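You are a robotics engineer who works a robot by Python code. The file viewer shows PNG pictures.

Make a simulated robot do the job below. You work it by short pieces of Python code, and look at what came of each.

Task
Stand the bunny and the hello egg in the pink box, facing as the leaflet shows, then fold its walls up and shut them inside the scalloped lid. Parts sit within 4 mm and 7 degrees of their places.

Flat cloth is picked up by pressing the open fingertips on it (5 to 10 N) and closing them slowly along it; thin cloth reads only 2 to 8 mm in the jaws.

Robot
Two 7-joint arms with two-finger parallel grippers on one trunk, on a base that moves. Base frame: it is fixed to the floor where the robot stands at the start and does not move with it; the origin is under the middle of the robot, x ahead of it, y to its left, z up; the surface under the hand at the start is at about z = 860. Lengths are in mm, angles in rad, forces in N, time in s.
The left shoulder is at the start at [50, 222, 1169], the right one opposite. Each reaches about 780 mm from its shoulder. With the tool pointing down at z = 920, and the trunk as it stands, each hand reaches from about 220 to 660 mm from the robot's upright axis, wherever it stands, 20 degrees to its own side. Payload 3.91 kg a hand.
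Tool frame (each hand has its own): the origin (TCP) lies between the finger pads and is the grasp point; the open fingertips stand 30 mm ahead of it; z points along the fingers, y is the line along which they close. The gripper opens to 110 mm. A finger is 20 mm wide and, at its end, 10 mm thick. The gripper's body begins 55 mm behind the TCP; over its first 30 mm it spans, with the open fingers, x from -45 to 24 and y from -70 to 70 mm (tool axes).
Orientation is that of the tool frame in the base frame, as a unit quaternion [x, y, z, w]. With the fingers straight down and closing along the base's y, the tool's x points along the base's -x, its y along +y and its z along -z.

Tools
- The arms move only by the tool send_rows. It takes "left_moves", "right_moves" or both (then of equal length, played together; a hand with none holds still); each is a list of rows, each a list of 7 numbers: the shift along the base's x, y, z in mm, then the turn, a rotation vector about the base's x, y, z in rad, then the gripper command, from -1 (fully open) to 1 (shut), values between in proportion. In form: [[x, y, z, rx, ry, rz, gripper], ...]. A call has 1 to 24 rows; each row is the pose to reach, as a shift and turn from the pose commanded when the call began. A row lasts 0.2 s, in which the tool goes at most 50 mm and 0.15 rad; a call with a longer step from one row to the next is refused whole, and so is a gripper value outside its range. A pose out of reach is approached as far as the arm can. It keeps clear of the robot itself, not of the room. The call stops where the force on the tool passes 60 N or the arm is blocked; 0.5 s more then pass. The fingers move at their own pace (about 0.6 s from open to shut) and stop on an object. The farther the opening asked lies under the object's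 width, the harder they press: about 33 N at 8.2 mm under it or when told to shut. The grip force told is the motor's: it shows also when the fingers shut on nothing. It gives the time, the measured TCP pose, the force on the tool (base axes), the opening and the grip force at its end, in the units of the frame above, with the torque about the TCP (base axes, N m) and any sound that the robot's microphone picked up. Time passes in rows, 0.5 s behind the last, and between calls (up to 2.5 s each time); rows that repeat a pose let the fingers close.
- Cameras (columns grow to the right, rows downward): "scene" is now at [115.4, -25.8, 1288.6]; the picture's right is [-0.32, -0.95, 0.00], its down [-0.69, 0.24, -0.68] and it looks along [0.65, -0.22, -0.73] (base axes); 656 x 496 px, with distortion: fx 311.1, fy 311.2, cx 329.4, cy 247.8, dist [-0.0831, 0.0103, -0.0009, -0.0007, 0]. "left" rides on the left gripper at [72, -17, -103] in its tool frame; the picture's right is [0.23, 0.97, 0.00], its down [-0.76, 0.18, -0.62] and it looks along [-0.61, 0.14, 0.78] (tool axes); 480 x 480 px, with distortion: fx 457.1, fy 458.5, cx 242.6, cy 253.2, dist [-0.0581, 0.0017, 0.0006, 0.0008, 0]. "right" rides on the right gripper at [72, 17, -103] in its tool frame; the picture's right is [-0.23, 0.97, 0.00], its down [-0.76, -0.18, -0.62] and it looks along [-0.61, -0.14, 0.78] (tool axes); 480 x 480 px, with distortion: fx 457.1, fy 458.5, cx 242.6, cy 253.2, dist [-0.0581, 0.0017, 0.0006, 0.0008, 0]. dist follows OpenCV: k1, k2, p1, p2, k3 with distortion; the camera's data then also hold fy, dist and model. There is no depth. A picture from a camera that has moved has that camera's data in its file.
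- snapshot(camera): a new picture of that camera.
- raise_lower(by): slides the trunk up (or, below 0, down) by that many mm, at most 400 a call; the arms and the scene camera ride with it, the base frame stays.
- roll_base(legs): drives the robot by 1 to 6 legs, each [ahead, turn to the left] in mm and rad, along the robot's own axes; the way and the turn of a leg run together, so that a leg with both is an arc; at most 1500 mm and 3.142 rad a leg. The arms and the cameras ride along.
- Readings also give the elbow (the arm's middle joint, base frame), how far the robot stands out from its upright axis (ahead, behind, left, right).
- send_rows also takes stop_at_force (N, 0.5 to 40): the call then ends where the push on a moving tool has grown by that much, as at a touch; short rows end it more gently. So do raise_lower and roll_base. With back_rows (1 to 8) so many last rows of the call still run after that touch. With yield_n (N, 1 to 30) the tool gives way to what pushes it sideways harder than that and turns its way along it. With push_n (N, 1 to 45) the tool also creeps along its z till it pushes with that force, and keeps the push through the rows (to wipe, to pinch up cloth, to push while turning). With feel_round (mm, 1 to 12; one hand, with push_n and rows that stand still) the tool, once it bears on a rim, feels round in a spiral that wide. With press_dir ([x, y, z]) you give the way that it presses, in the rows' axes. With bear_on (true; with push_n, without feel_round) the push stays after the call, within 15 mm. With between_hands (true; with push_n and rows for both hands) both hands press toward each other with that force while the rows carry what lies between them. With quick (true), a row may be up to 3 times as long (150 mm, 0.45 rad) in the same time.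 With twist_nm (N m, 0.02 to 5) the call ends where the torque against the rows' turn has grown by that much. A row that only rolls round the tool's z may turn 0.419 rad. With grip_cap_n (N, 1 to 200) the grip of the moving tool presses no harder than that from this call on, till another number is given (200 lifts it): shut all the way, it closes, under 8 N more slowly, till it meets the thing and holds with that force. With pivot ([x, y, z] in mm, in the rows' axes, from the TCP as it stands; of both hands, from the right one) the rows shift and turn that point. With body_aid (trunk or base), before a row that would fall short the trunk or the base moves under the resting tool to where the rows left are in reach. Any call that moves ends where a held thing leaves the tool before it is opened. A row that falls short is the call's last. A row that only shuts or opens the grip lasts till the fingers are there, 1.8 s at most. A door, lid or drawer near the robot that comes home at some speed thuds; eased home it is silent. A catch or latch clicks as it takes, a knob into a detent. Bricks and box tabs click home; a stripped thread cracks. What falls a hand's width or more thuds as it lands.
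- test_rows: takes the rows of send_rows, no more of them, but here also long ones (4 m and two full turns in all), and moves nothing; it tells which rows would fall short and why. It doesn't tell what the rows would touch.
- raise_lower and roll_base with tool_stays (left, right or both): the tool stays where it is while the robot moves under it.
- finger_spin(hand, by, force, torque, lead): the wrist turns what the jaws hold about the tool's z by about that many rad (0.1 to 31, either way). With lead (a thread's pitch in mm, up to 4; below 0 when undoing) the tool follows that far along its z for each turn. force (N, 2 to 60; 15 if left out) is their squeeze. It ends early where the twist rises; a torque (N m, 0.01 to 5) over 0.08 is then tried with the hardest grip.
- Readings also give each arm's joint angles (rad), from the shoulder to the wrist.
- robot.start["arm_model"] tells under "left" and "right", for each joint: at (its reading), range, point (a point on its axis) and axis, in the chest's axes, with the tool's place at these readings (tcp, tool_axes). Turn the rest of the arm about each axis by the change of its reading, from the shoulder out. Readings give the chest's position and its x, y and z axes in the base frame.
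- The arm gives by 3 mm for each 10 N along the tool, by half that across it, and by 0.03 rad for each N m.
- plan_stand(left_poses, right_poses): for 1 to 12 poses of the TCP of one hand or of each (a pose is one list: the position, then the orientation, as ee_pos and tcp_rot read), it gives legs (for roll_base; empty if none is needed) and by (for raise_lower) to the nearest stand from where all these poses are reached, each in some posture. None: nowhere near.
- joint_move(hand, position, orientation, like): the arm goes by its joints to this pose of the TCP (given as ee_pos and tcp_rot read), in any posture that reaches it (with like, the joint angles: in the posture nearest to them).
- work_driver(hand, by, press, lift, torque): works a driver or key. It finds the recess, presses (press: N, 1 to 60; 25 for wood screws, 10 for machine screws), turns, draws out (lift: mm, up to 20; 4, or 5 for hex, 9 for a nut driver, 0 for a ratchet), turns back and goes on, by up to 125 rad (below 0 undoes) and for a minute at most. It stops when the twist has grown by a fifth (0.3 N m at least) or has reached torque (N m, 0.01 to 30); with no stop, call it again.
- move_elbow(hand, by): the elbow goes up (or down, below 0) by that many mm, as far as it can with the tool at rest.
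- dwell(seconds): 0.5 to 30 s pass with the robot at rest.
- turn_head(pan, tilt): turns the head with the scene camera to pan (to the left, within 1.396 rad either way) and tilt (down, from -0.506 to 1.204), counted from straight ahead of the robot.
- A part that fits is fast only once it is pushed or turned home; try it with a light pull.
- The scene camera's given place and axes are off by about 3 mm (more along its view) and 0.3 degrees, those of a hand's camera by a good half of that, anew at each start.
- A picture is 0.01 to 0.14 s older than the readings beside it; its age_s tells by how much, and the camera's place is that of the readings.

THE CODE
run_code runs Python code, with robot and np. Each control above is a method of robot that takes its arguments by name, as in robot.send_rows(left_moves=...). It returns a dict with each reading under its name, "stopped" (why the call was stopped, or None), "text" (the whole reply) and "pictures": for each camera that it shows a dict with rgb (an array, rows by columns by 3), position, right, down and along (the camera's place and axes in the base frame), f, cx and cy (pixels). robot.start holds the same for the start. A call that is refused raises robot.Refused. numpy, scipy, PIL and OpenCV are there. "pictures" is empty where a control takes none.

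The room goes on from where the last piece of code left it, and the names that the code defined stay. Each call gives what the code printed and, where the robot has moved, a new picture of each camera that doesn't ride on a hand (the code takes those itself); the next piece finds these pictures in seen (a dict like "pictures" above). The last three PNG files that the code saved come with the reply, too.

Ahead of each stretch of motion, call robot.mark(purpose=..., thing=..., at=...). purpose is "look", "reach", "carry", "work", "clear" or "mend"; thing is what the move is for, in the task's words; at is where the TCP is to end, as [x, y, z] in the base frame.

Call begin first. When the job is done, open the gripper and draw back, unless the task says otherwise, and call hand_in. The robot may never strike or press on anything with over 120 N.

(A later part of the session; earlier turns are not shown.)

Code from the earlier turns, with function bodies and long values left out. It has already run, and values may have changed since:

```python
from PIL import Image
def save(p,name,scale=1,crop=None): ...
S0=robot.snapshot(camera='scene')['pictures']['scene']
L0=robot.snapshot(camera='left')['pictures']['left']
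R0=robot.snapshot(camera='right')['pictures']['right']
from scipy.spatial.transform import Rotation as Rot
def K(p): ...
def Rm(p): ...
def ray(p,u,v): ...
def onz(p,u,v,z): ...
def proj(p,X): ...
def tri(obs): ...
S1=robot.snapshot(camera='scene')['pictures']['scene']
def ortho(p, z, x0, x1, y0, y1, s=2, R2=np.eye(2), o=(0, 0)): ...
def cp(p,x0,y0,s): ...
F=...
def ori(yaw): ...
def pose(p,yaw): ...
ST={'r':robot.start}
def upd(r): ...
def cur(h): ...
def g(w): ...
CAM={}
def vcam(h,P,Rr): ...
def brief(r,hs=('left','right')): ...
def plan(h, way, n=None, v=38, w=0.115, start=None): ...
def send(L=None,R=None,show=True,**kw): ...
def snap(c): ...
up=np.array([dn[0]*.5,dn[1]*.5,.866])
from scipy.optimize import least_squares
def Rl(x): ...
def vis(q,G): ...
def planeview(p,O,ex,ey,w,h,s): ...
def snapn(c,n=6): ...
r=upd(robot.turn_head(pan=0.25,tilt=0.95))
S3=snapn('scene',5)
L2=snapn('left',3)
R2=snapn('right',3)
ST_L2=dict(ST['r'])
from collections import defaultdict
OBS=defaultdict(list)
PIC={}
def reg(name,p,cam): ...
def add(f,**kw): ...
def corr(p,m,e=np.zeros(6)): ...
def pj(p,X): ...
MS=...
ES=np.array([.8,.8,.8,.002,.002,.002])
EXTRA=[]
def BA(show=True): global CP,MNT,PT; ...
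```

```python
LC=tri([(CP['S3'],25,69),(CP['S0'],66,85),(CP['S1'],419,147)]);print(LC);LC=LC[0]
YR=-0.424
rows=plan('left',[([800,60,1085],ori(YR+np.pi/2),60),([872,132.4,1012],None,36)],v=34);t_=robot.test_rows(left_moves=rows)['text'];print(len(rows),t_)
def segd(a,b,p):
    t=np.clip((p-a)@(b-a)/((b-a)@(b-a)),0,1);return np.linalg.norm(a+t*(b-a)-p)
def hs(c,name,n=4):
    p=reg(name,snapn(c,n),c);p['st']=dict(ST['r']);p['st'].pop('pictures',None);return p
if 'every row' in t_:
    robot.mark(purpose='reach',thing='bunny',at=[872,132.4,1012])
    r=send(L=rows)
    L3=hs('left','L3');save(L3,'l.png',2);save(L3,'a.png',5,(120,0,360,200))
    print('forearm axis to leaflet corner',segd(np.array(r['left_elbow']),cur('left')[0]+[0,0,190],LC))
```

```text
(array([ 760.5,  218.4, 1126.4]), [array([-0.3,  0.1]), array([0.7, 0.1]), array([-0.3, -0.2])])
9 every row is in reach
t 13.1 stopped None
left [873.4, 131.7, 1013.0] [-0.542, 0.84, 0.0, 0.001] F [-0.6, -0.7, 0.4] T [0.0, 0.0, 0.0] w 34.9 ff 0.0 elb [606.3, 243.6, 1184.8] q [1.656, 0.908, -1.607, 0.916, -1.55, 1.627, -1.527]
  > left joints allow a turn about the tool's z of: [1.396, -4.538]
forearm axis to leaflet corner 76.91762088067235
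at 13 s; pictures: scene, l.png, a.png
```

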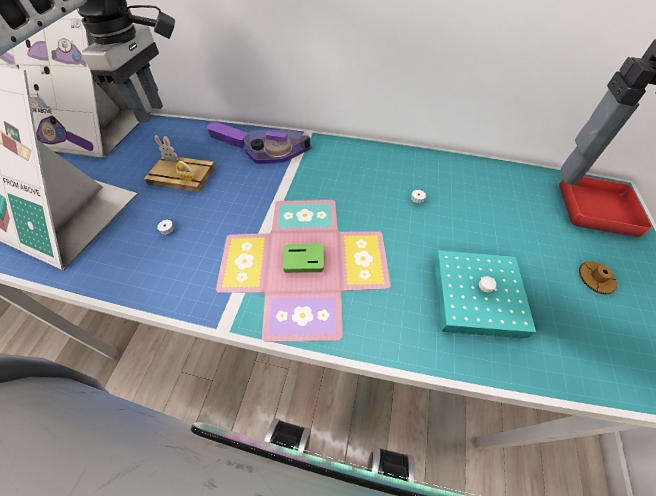

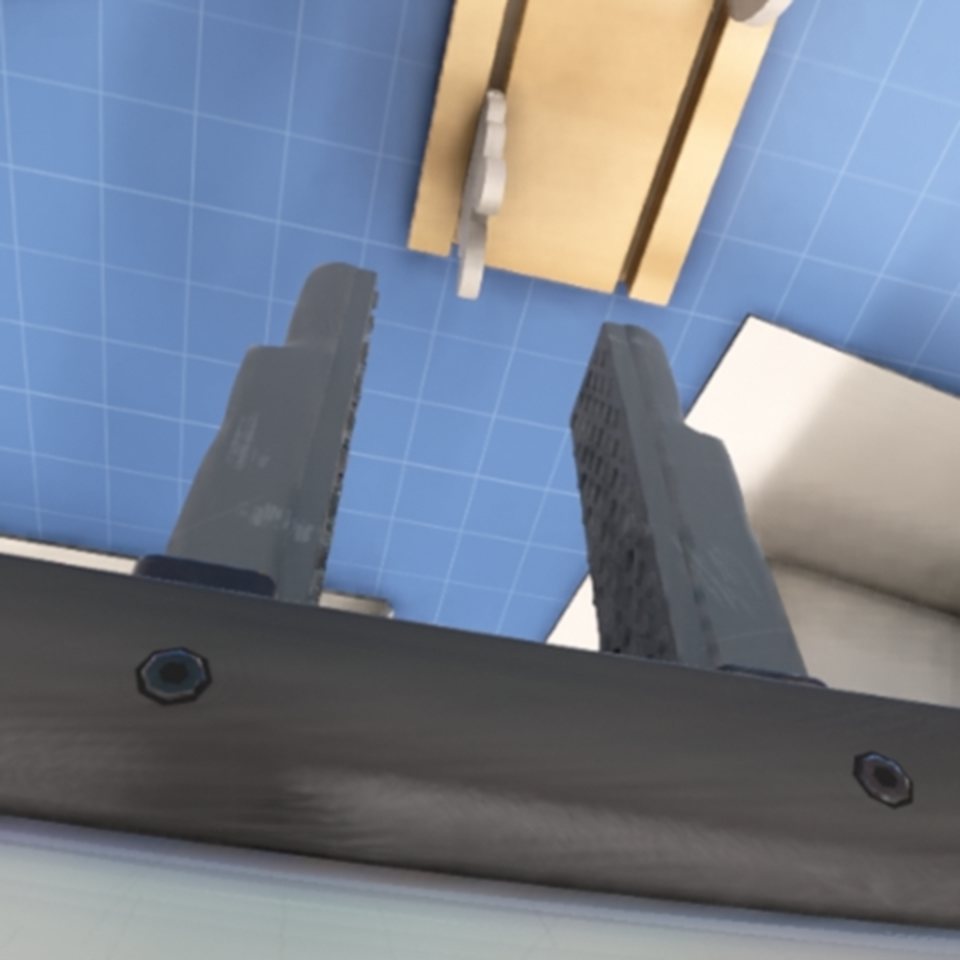

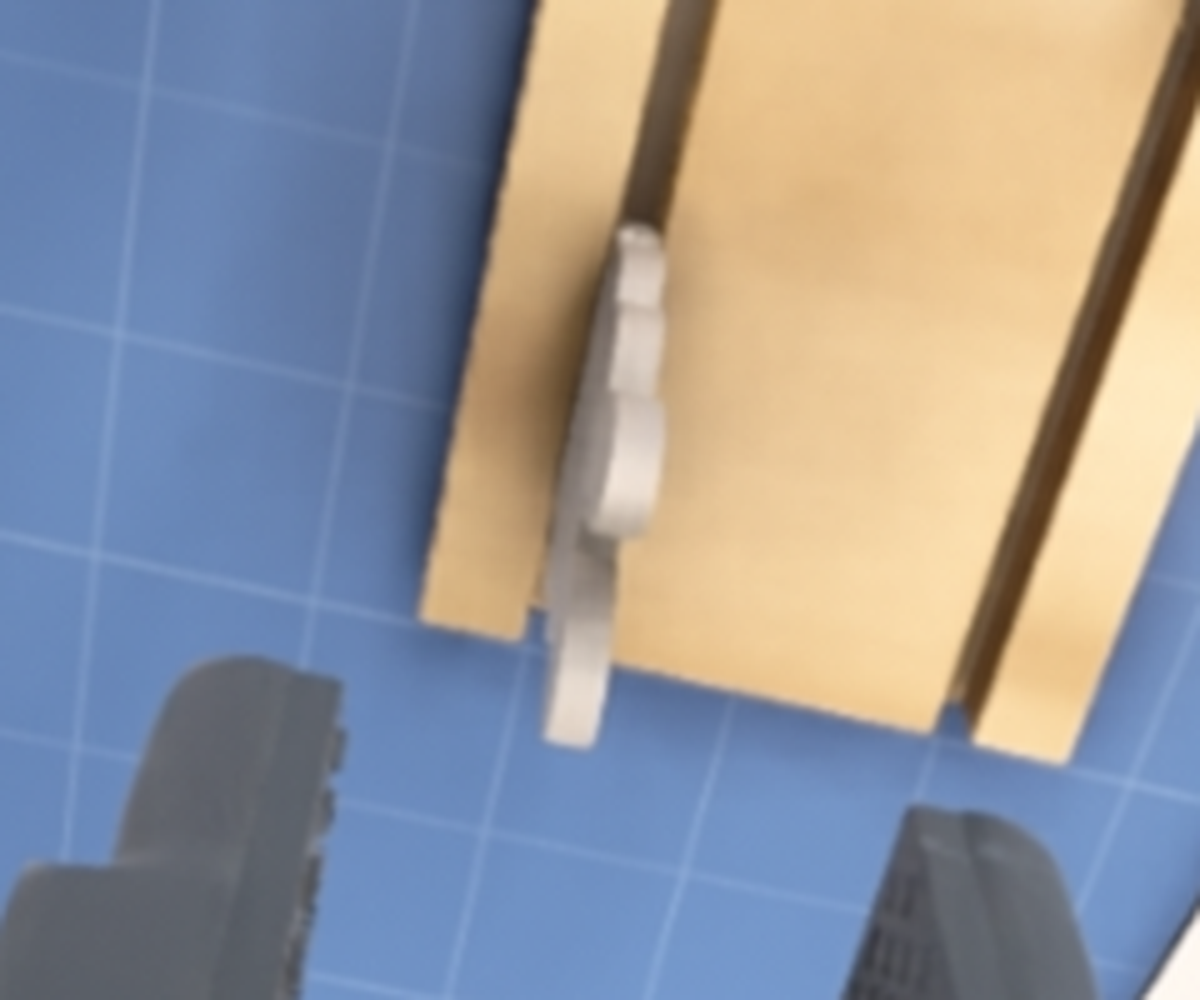

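```python
add(cp(L3,120,0,5),rNL=(1068,766),earL=(569,728),earR=(622,510),rFL=(418,620),g1b=(934,735),g1a=(971,742))
add(cp(L2,40,120,6),g1b=(505,826),g1a=(532,831))
add(cp(L3,0,0,2),leafBK=(749,314))
BA(False)
for k in ('earL','earR','rNL','rNR','rFR','g1a','g1b'): print(k,PT[k])
c3=CP['L3']
def Z(q,f,U,V,z): return onz(q,*f(U,V)[1:],z)
f3=cp(L3,120,0,5);zt=PT['rNL'][2]
nR=np.array([np.cos(YR),np.sin(YR),0]);tR_=np.array([-np.sin(YR),np.cos(YR),0])
for n_,uv in dict(gfar0=(668,0),gfar1=(521,641),gnear0=(720,0),gnear1=(672,200),rFL=(418,620),rF0=(535,0),g1b0=(1180,5),g1b=(934,735),g1a=(971,742)).items():
    X=Z(c3,f3,*uv,zt);print(n_,X,round(X@nR,2),round(X@tR_,2))
for k in('earL','earR'):print(k,PT[k]@nR,PT[k]@tR_)
P,Rr=cur('left');print('tcp',P@nR,P@tR_)
# camera in the tool frame
def toolcam(h):
    o,M,p=CAM[h]
    Ms=[Rot.from_quat(q['st'][h+'_tcp_rot']).as_matrix().T@Rm(q) for q in PIC.values() if q['cam']==h and 'st' in q]+[M]
    M=np.mean(Ms,0);q={k:v for k,v in p.items() if k!='rgb'};q.update(position=o,right=M[:,0],down=M[:,1],along=M[:,2]);return q
L2['st']=ST_L2;R2['st']=ST_L2
for q in (L2,L3):
    Rq=Rot.from_quat(q['st']['left_tcp_rot']);print(Rq.inv().apply(q['position']-q['st']['left_ee_pos']),np.round(Rq.as_matrix().T@Rm(q),4).T.tolist())
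for TC in (corr(toolcam('left'),np.zeros(6)),corr(toolcam('left'),MNT['left'])):
    print([onz(TC,*uv,30) for uv in (f3(342,683)[1:],f3(908,806)[1:],(570/2-.25,424/2-.25),(133/2-.25,221/2-.25),(134/2-.25,328/2-.25),(818/2-.25,369/2-.25),(770/2-.25,459/2-.25))])
robot.mark(purpose='reach',thing='bunny',at=P.tolist())
r=upd(robot.move_elbow(hand='left',by=100));brief(r,['left'])
```

```text
earL [878.4 143.  933.6]
earR [870.2 124.8 933.3]
rNL [829.3 187.  872.8]
rNR [779.9  76.9 873.2]
rFR [850.3  46.4 871.3]
g1a [840.1 180.9 874.8]
g1b [844.2 179.1 875. ]
gfar0 [860.6  98.8 872.8] 743.72 444.09
gfar1 [888.4 159.8 872.8] 744.04 511.15
gnear0 [855.7  99.7 872.8] 738.87 442.95
gnear1 [863.4 116.9 872.8] 738.91 461.75
rFL [899.2 155.1 872.8] 755.77 511.31
rF0 [873.1  96.3 872.8] 756.12 446.97
g1b0 [812.3 108.3 872.8] 695.8 432.94
g1b [844.1 180.1 872.8] 695.3 511.46
g1a [840.  181.8 872.8] 690.86 511.3
earL 741.808245169255 491.68275873430866
earR 741.8176851697164 471.8162851578756
tcp 741.878316399071 479.3631333935474
[  73.6  -17.5 -103.8] [[0.2285, 0.9736, -0.0002], [-0.7609, 0.1785, -0.6237], [-0.6072, 0.1427, 0.7817]]
[  72.   -17.5 -101.8] [[0.2303, 0.9731, 0.0013], [-0.7608, 0.1808, -0.6233], [-0.6068, 0.1426, 0.7819]]
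[array([ 10., -20.,  30.]), array([ 9.9, 16.8, 30. ]), array([-10. ,  17.2,  30. ]), array([ 10.1, -57.3,  30. ]), array([ -8.2, -57.1,  30. ]), array([10.1, 54.5, 30. ]), array([-8.9, 54.3, 30. ])]
[array([ 10.1, -18.4,  30. ]), array([10.1, 18.7, 30. ]), array([-10.1,  19.1,  30. ]), array([ 10.4, -56. ,  30. ]), array([ -8.1, -55.8,  30. ]), array([10.2, 56.8, 30. ]), array([-9. , 56.6, 30. ])]
t 14.7 stopped None
left [873.4, 131.6, 1013.2] [-0.542, 0.84, 0.0, 0.001] F [0.6, 0.0, 0.4] T [0.0, 0.0, 0.03] w 34.9 ff 0.1 elb [600.9, 219.5, 1255.2] q [2.04, 0.77, -2.508, 0.916, -0.932, 1.342, -1.623]
  > left hand out of reach, approached as far as the arm can: row 1
at 15 s; pictures: scene
```

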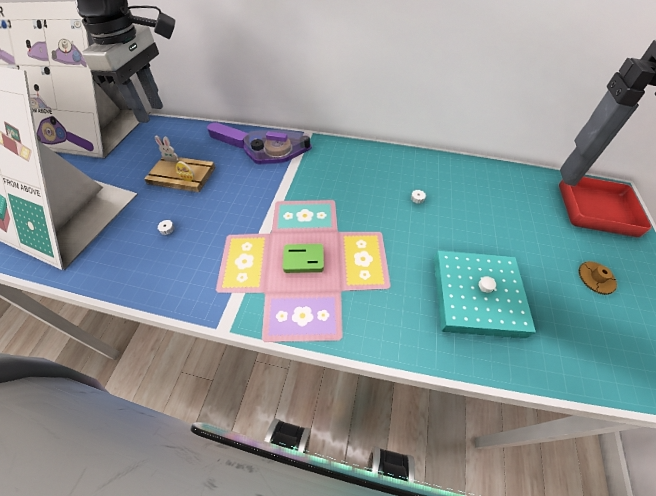

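```python
AM=robot.start['arm_model']
def fk(h,q,dz=0):
    m=AM[h];pts=np.array(m['point']+[m['tcp']],float);ax=np.array(m['axis'],float);T=np.array(m['tool_axes'],float)
    for i in range(7):
        Rr=Rot.from_rotvec(ax[i]/np.linalg.norm(ax[i])*(q[i]-m['at'][i])).as_matrix()
        pts[i+1:]=(pts[i+1:]-pts[i])@Rr.T+pts[i];ax[i+1:]=ax[i+1:]@Rr.T;T=T@Rr.T
    A=np.array(ST['r']['chest axes']);c=np.array(ST['r']['chest position'])+[0,0,dz]
    return pts@A+c,Rot.from_matrix((T@A).T)
def ik(h,P,Rr,q0,q3=None,dz=0):
    rg=np.array(AM[h]['range'])
    def f(q):
        p,R_=fk(h,q,dz);return np.r_[p[-1]-P,300*(R_*Rr.inv()).as_rotvec(),(q-q0)*.5,0 if q3 is None else 100*(q[2]-q3)]
    s=least_squares(f,np.clip(q0,rg[:,0]+.041,rg[:,1]-.041),bounds=(rg[:,0]+.04,rg[:,1]-.04));return s.x,np.linalg.norm(s.fun[:6])
q=np.array(ST['r']['left_joint angles']);p,R_=fk('left',q);print(p)
def lean(yaw,a): return ori(yaw)*Rot.from_rotvec([0,-a,0])  # a>0: wrist leans to the camera's side
for dz in (0,68):
  for a_ in (0,.2,.35):
    for q3 in (-2.5,-2.0):
        Rg=lean(YR+np.pi/2,a_);Pg=np.array([874,134,903])-Rg.apply([0,0,19])
        qq,e=ik('left',Pg,Rg,q,q3,dz);p,_=fk('left',qq,dz)
        print(dz,a_,q3,round(e,1),p[3],p[5],round(segd(p[3],p[5],LC)),round(min(segd(p[3],p[5],LC-up*s) for s in range(0,100,10))))
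S=snapn('scene',3);save(S,'a.png',6,(0,0,200,160))
save(S1,'b.png',4,(100,10,430,200))
```

```text
[[ 301.5   75.9 1169.9]
 [ 330.   133.6 1169.9]
 [ 408.8  164.  1198.9]
 [ 602.   220.7 1256. ]
 [ 694.   202.2 1246.9]
 [ 872.   133.1 1202.9]
 [ 872.1  133.2 1147.9]
 [ 872.5  133.2 1012.9]]
0 0 -2.5 0.0 [ 614.8  211.  1213.3] [ 874.  134. 1112.] 59 59
0 0 -2.0 0.0 [ 611.   233.4 1177.7] [ 874.  134. 1112.] 42 42
0 0.2 -2.5 0.0 [ 615.   204.8 1222. ] [ 856.9   96.1 1107.8] 81 81
0 0.2 -2.0 0.0 [ 611.9  230.6 1180.4] [ 856.9   96.1 1107.8] 63 63
0 0.35 -2.5 0.0 [ 616.8  195.2 1223.9] [ 844.5   68.6 1099.3] 98 98
0 0.35 -2.0 0.0 [ 614.3  223.6 1179. ] [ 844.5   68.6 1099.3] 79 79
68 0 -2.5 0.0 [ 622.3  193.  1240.6] [ 874.  134. 1112.] 72 72
68 0 -2.0 0.0 [ 615.5  215.7 1211.4] [ 874.  134. 1112.] 57 57
68 0.2 -2.5 0.0 [ 623.2  187.3 1250.8] [ 856.9   96.1 1107.8] 94 94
68 0.2 -2.0 0.0 [ 616.3  214.3 1215.1] [ 856.9   96.1 1107.8] 76 76
68 0.35 -2.5 0.0 [ 624.8  177.3 1251.9] [ 844.5   68.6 1099.3] 110 110
68 0.35 -2.0 0.0 [ 618.1  207.  1213.2] [ 844.5   68.6 1099.3] 91 91
at 15 s; pictures: a.png, b.png
```

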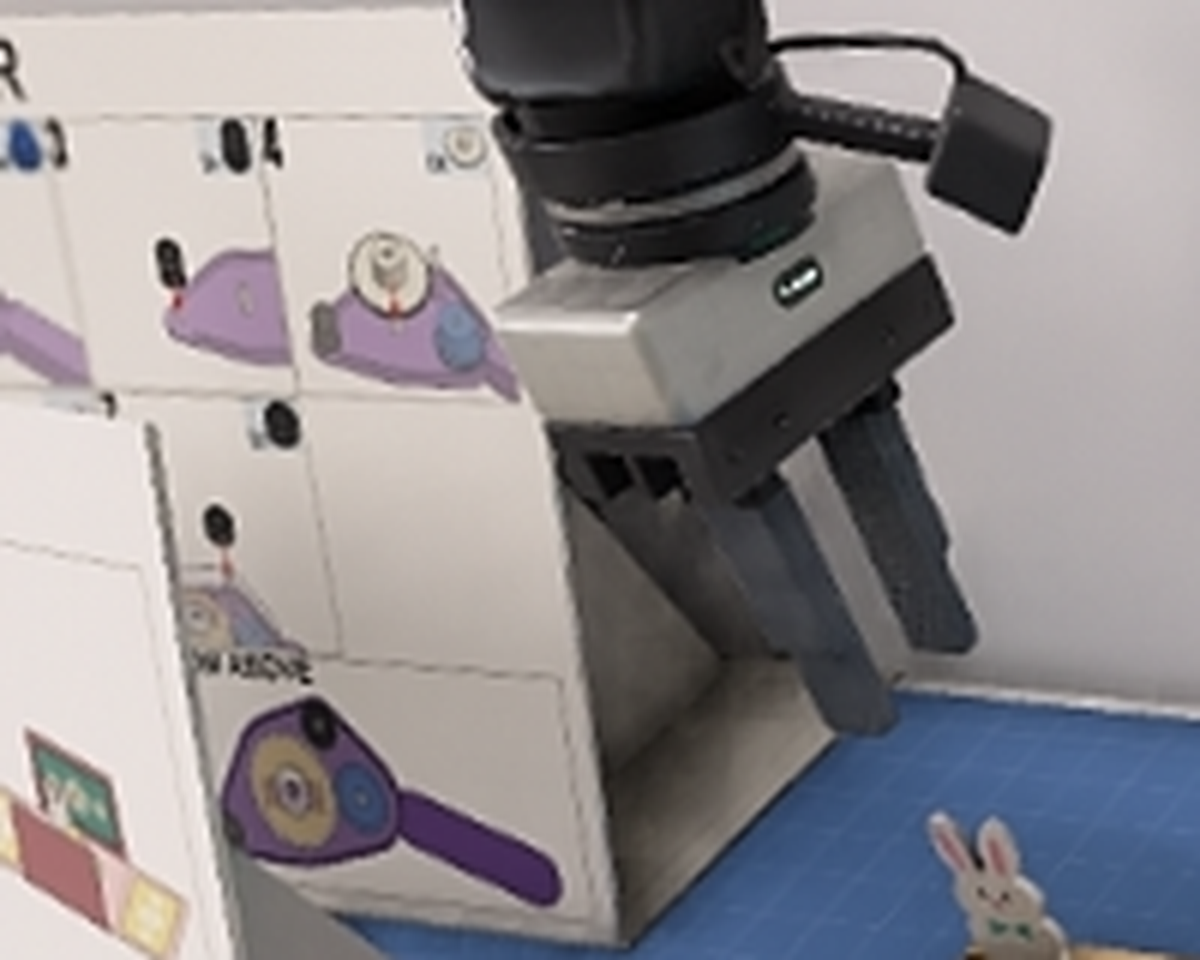

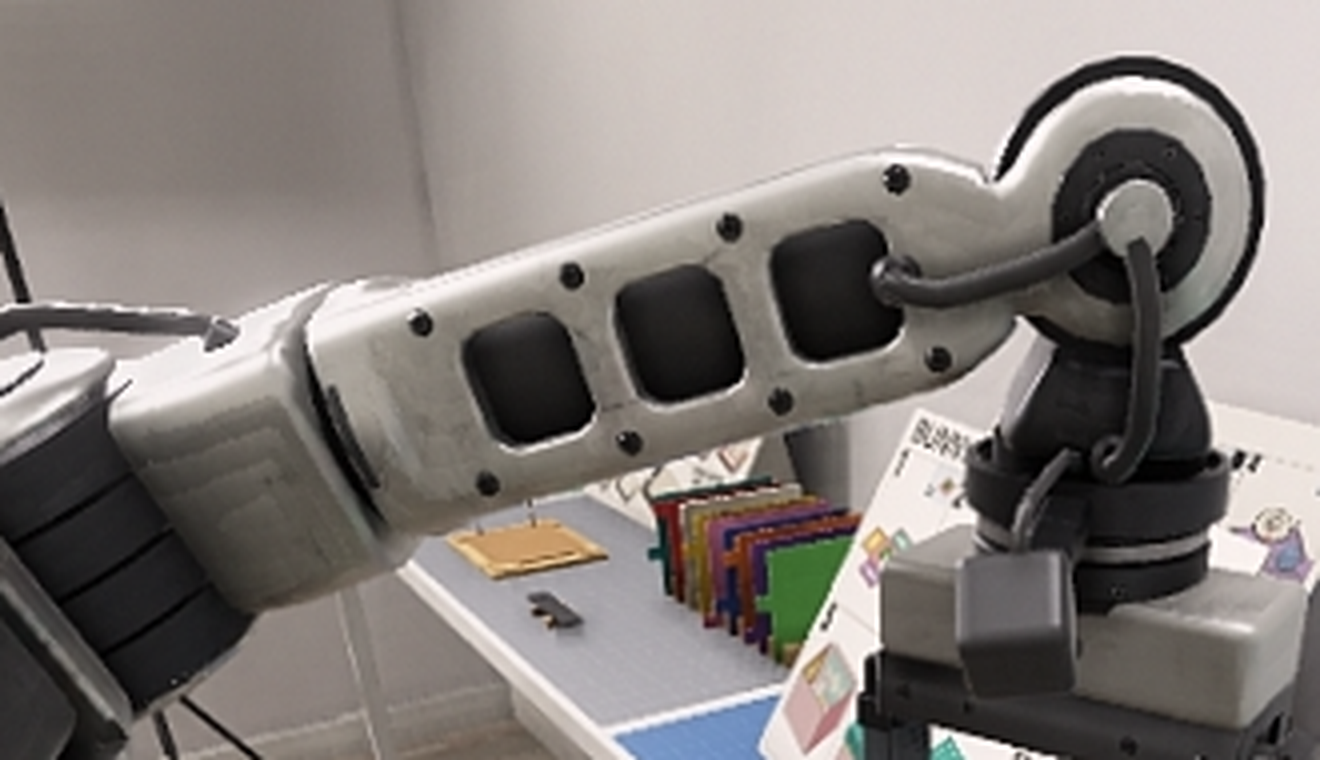

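```python
from PIL import ImageDraw
ez=np.array([0,0,1.])
def gridview(p,O,ex,ey,w,h,s,x0,y0,sx=1,sy=1,step=10):
    im=Image.fromarray(planeview(p,O,ex,ey,w,h,s));d=ImageDraw.Draw(im,'RGBA')
    for i in np.arange(0,w,step): d.line([(i*s,0),(i*s,h*s)],fill=(0,0,0,60));d.text((i*s+2,2),'%g'%(x0+sx*i),fill=(200,0,0))
    for j in np.arange(0,h,step): d.line([(0,j*s),(w*s,j*s)],fill=(0,0,0,60));d.text((2,j*s+2),'%g'%(y0+sy*j),fill=(200,0,0))
    return np.array(im)
def sv(ims,name): Image.fromarray(np.hstack(ims)).save(name)
sv([gridview(CP[k],nR*n0+tR_*510+ez*940,-tR_,-ez,60,80,8,510,940,-1,-1) for k,n0 in (('S3',739.7),('S1',739.7),('L3',741.6))],'a.png')
sv([gridview(CP[k],nR*n0+tR_*450+ez*940,-tR_,-ez,60,80,8,450,940,-1,-1) for k,n0 in (('S3',691.3),('S1',691.3),('L2',691.3))],'b.png')
```

```text
at 15 s; pictures: a.png, b.png
```

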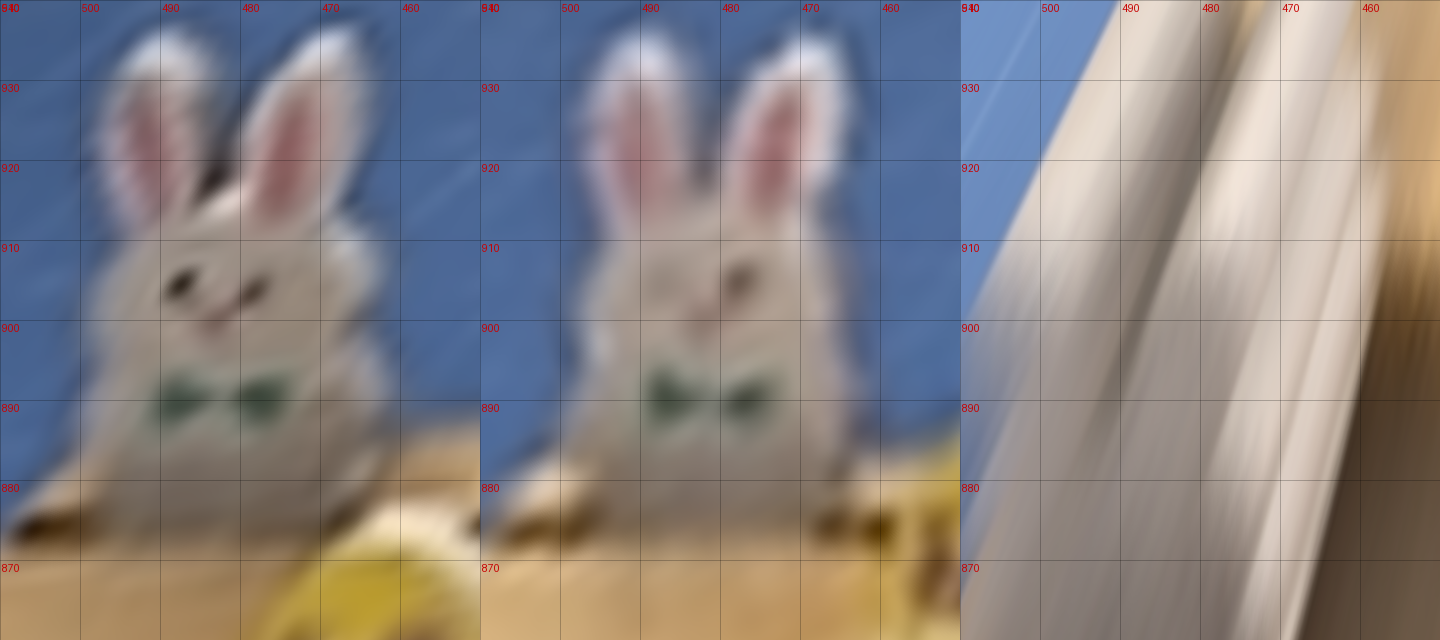

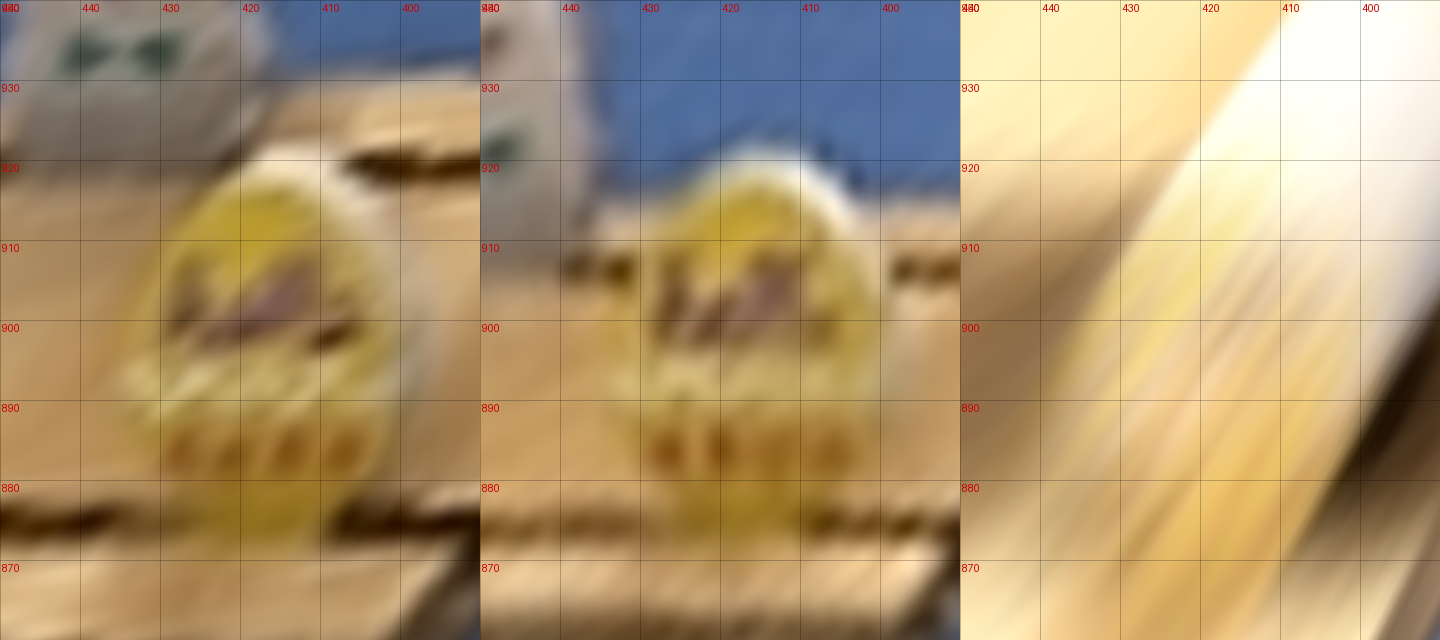

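```python
LEAN=0.25
Rg=lean(YR+np.pi/2,LEAN);BUN=nR*741.6+tR_*482
Pg=BUN+ez*903-Rg.apply([0,0,17])
def best(h,p):
    # TCP pose from the reading and the adjusted hand camera
    P,Rr=cur(h);q=CP[p['name']] if p['name'] in CP else corr(p,MNT[h]);T=corr(toolcam(h),MNT[h])
    Rt=Rot.from_matrix(Rm(q)@Rm(T).T);return q['position']-Rt.apply(T['position']),Rt
Pb,Rb=best('left',L3);print(Pb,cur('left')[0],Pg)
CMD={'left':(np.array([872.6,132.3,1012.3]),Rb)}
rows=plan('left',[(Pg+ez*50,Rg,30),(Pg,Rg,20)],v=16,w=.07,start=CMD['left']);t_=robot.test_rows(left_moves=rows)['text'];print(len(rows),t_)
if 'every row' in t_:
    robot.mark(purpose='reach',thing='bunny',at=Pg.tolist())
    r=send(L=rows);CMD['left']=(Pg,Rg)
    L4=hs('left','L4');save(L4,'l.png',2);print(best('left',L4)[0])
    p,_=fk('left',r['left_joint angles']);print('room',segd(p[3],p[5],LC))
```

```text
[ 873.6  131.4 1012.1] [ 873.4  131.6 1013.2] [872.5 130.4 919.5]
8 every row is in reach
t 16.5 stopped None
left [873.5, 129.6, 919.4] [-0.54, 0.833, 0.068, 0.104] F [0.3, -0.3, -0.5] T [0.0, 0.02, -0.03] w 20.8 ff 0.1 elb [613.6, 219.8, 1193.8] q [1.745, 0.81, -2.189, 1.03, -1.456, 1.274, -1.335]
  > left joints allow a turn about the tool's z of: [1.571, -4.363]
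[872.3 129.5 918. ]
room 73.79907923983706
at 17 s; pictures: scene, l.png
```

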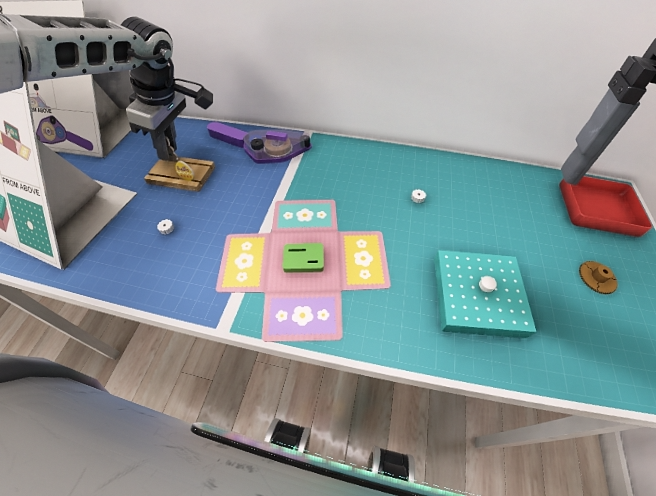

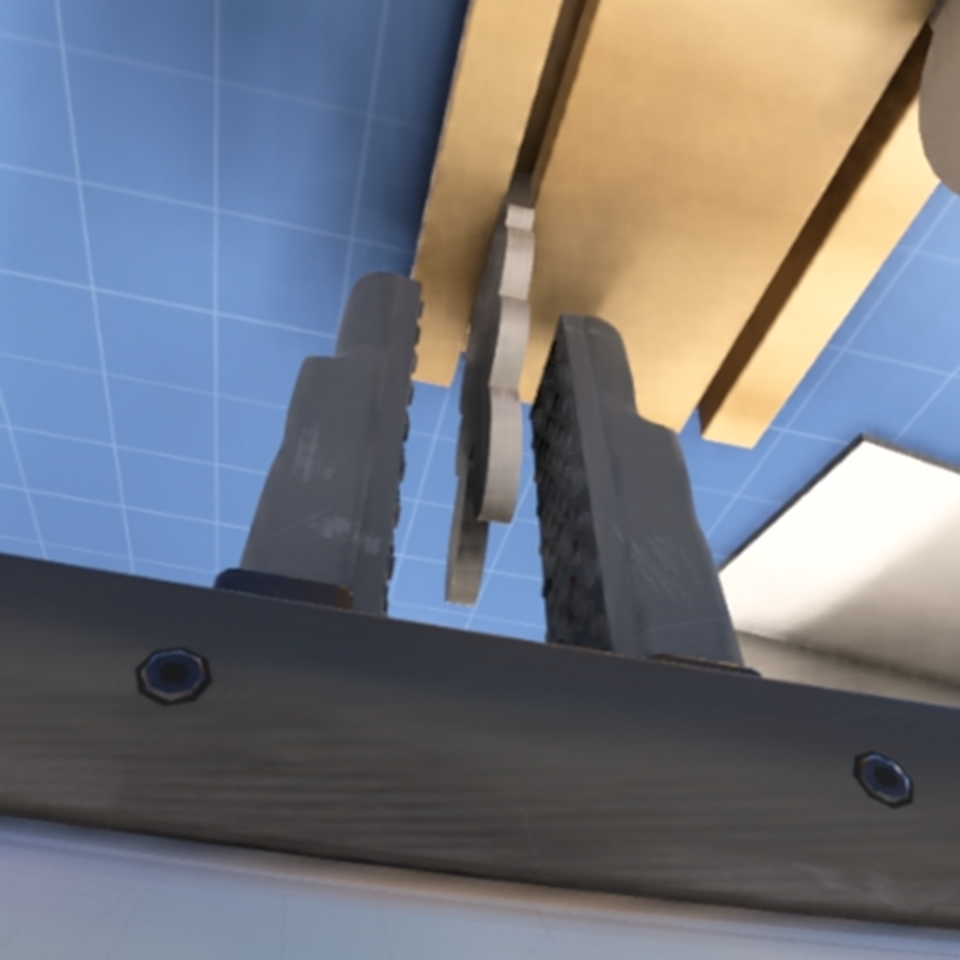

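```python
add(cp(L4,0,0,2),rNL=(753,449),g1a=(701,438),g1b=(679,433),leafBK=(862,440))
def hold(h,w,n=1): return [[0,0,0,0,0,0,g(w)]]*n
def go(h,way,purpose=None,thing=None,show=True,test=True,kw={},**k):
    rows=plan(h,way,start=CMD[h],**k)
    if test:
        t_=robot.test_rows(**{h+'_moves':rows})['text']
        if 'every row' not in t_: raise Exception(t_)
    Rf=Rot.from_rotvec(rows[-1][3:6])*CMD[h][1];Pf=CMD[h][0]+rows[-1][:3]
    if purpose: robot.mark(purpose=purpose,thing=thing,at=Pf.tolist())
    r=send(**{h[0].upper():rows},show=show,**kw)
    CMD[h]=(Pf,Rf) if not r['stopped'] else (cur(h)[0],Rf)
    if show: print('cmd',CMD[h][0],'rows',len(rows))
    return r
robot.mark(purpose='reach',thing='bunny',at=Pg.tolist())
r=send(L=hold('left',0),grip_cap_n=22)
L5=snapn('left',3);save(L5,'a.png',2)
if 0.5<r['left_gripper_width']<8 and np.linalg.norm(r['left_wrist_force'])<8:
    r=go('left',[(Pg+ez*25,None)],'carry','bunny',n=3)
    L6=hs('left','L6');save(L6,'l.png',2)
    S=snapn('scene',3);save(S,'b.png',8,(110,100,230,200))
```

```text
t 18.2 stopped None
left [873.3, 131.7, 920.3] [-0.537, 0.834, 0.069, 0.101] F [-3.7, 0.5, 0.0] T [0.03, 0.09, 0.03] w 3.7 ff 20.1 elb [613.6, 219.8, 1193.8] q [1.744, 0.81, -2.187, 1.025, -1.449, 1.279, -1.344]
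  > left joints allow a turn about the tool's z of: [1.571, -4.363]
t 19.4 stopped None
left [873.2, 129.7, 944.4] [-0.539, 0.833, 0.067, 0.103] F [-0.6, 0.4, -0.4] T [0.01, 0.02, -0.02] w 3.8 ff 20.0 elb [611.4, 225.8, 1205.3] q [1.798, 0.822, -2.178, 1.047, -1.456, 1.326, -1.344]
  > left joints allow a turn about the tool's z of: [1.571, -4.363]
cmd [872.5 130.4 944.5] rows 3
at 19 s; pictures: scene, a.png, l.png, b.png
```

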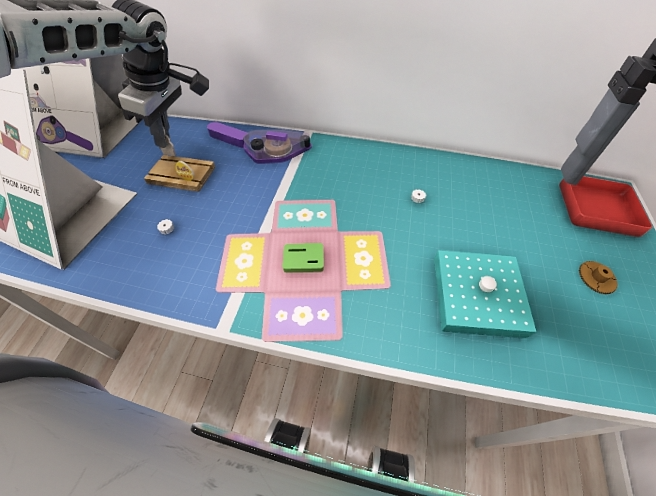

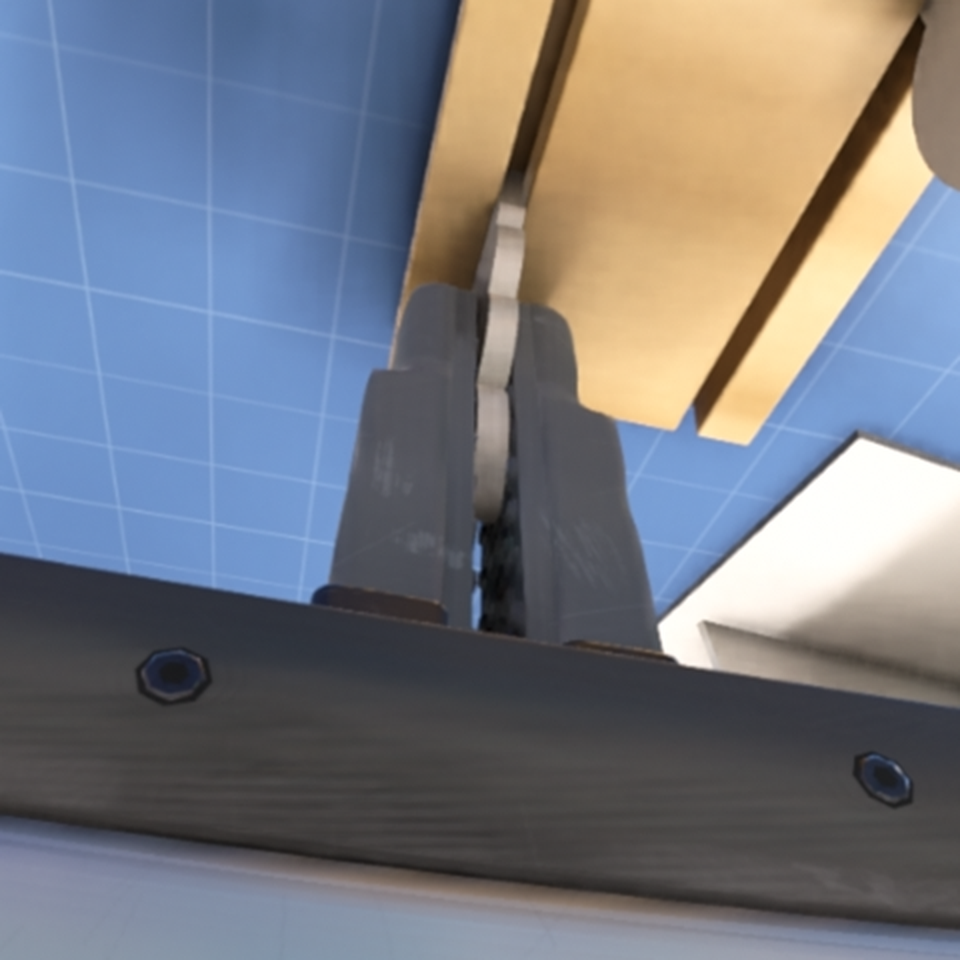

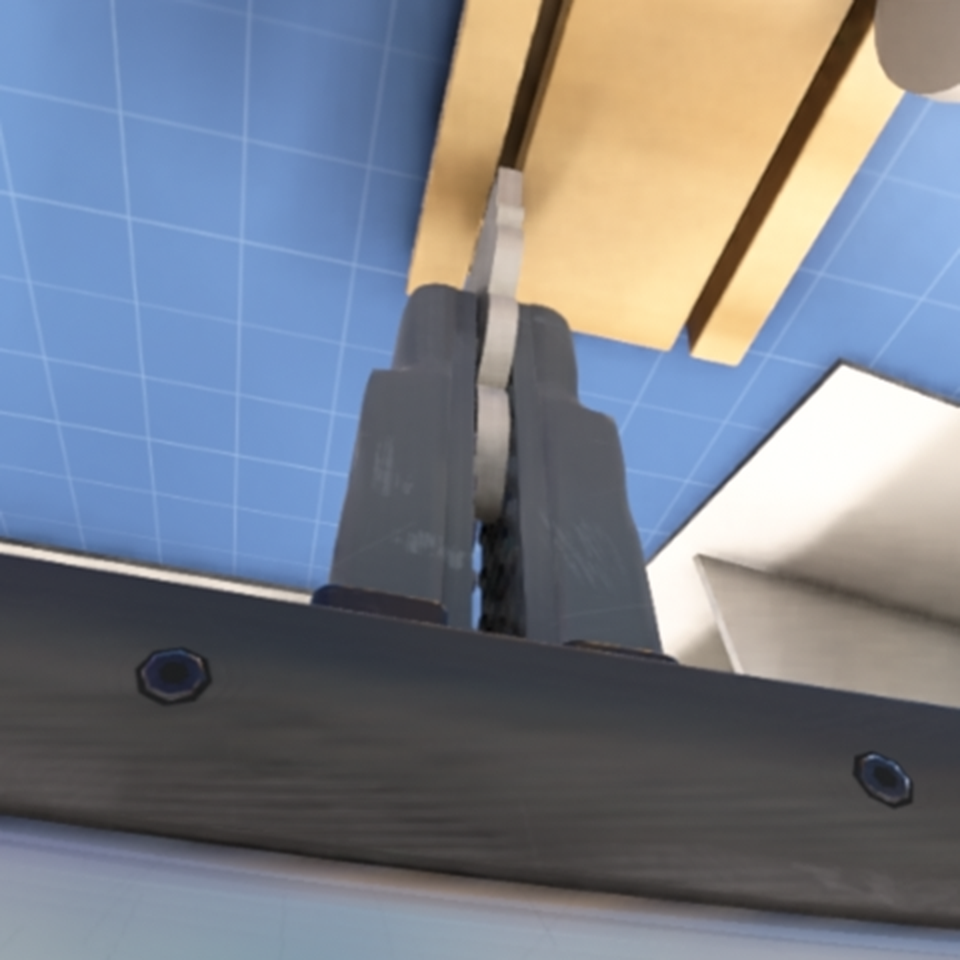

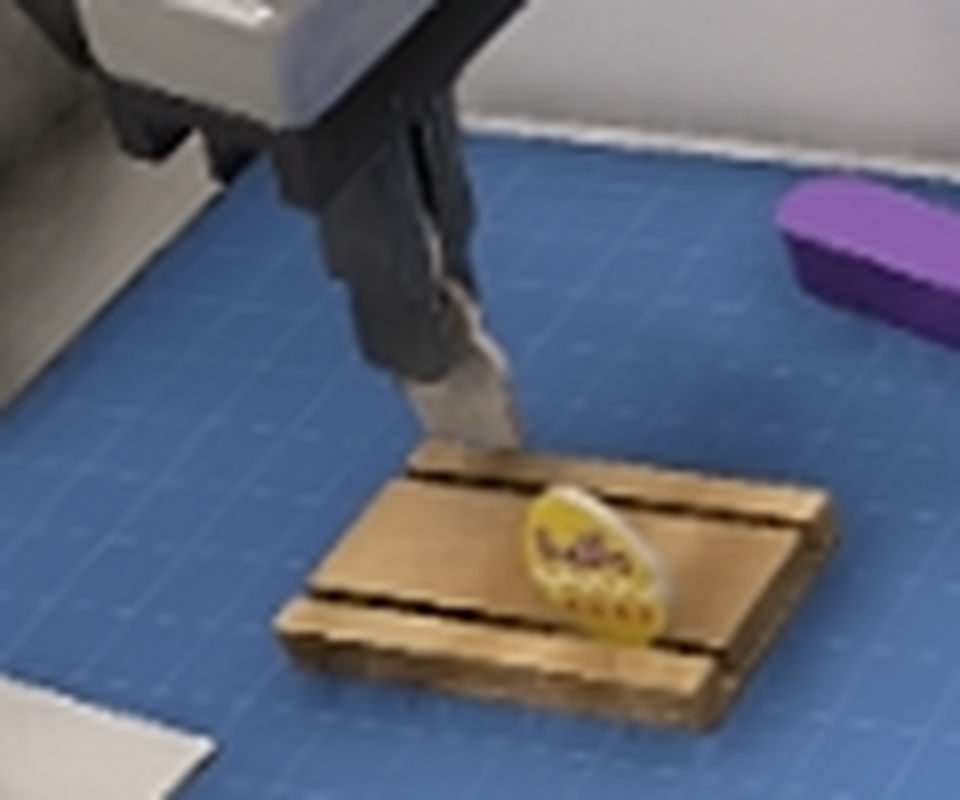

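```python
add(cp(L6,0,0,2),rNL=(738,367),g1a=(691,356),g1b=(670,351),leafBK=(841,364))
BA(False)
YB=-0.184;aB=np.array([np.cos(YB),np.sin(YB),0]);lB=np.array([-np.sin(YB),np.cos(YB),0])
s1=(PT['s1L']+PT['s1R'])/2;print(s1,MNT['left']/MS['left'],PT['rNL'],PT['g1a'])
tabT=Rg.inv().apply(BUN+ez*863-Pg)
Rs=lean(YB+np.pi/2,LEAN);Ps=s1+ez*14-Rs.apply(tabT);print(tabT,Ps)
r=go('left',[([866,122,1000],Rg),([740,20,1015],lean(-.3+np.pi/2,LEAN)),(Ps+[8,6,35],Rs),(Ps,Rs)],'carry','bunny',v=33)
L7=hs('left','L7');save(L7,'l.png',2);save(L7,'a.png',6,(170,0,370,160))
S4=hs('scene','S4');save(S4,'b.png',8,(245,180,365,290))
```

```text
[589.4 -90.6 873.1] [ 0.9  0.3 -0.2 -0.   1.   0.8] [828.6 186.9 872.3] [839.3 181.3 873. ]
[ 9.9  0.  55.8] [588.6 -94.8 943.6]
t 22.8 stopped None
left [589.5, -95.8, 945.5] [-0.635, 0.763, 0.078, 0.092] F [0.7, 0.3, -0.4] T [0.04, -0.07, 0.01] w 3.8 ff 20.5 elb [617.6, 121.2, 1248.3] q [1.897, 0.457, -2.091, 1.897, -1.381, 1.377, 0.026]
  > left joints allow a turn about the tool's z of: [2.967, -3.142]
cmd [588.6 -94.8 943.6] rows 15
at 23 s; pictures: scene, l.png, a.png, b.png
```

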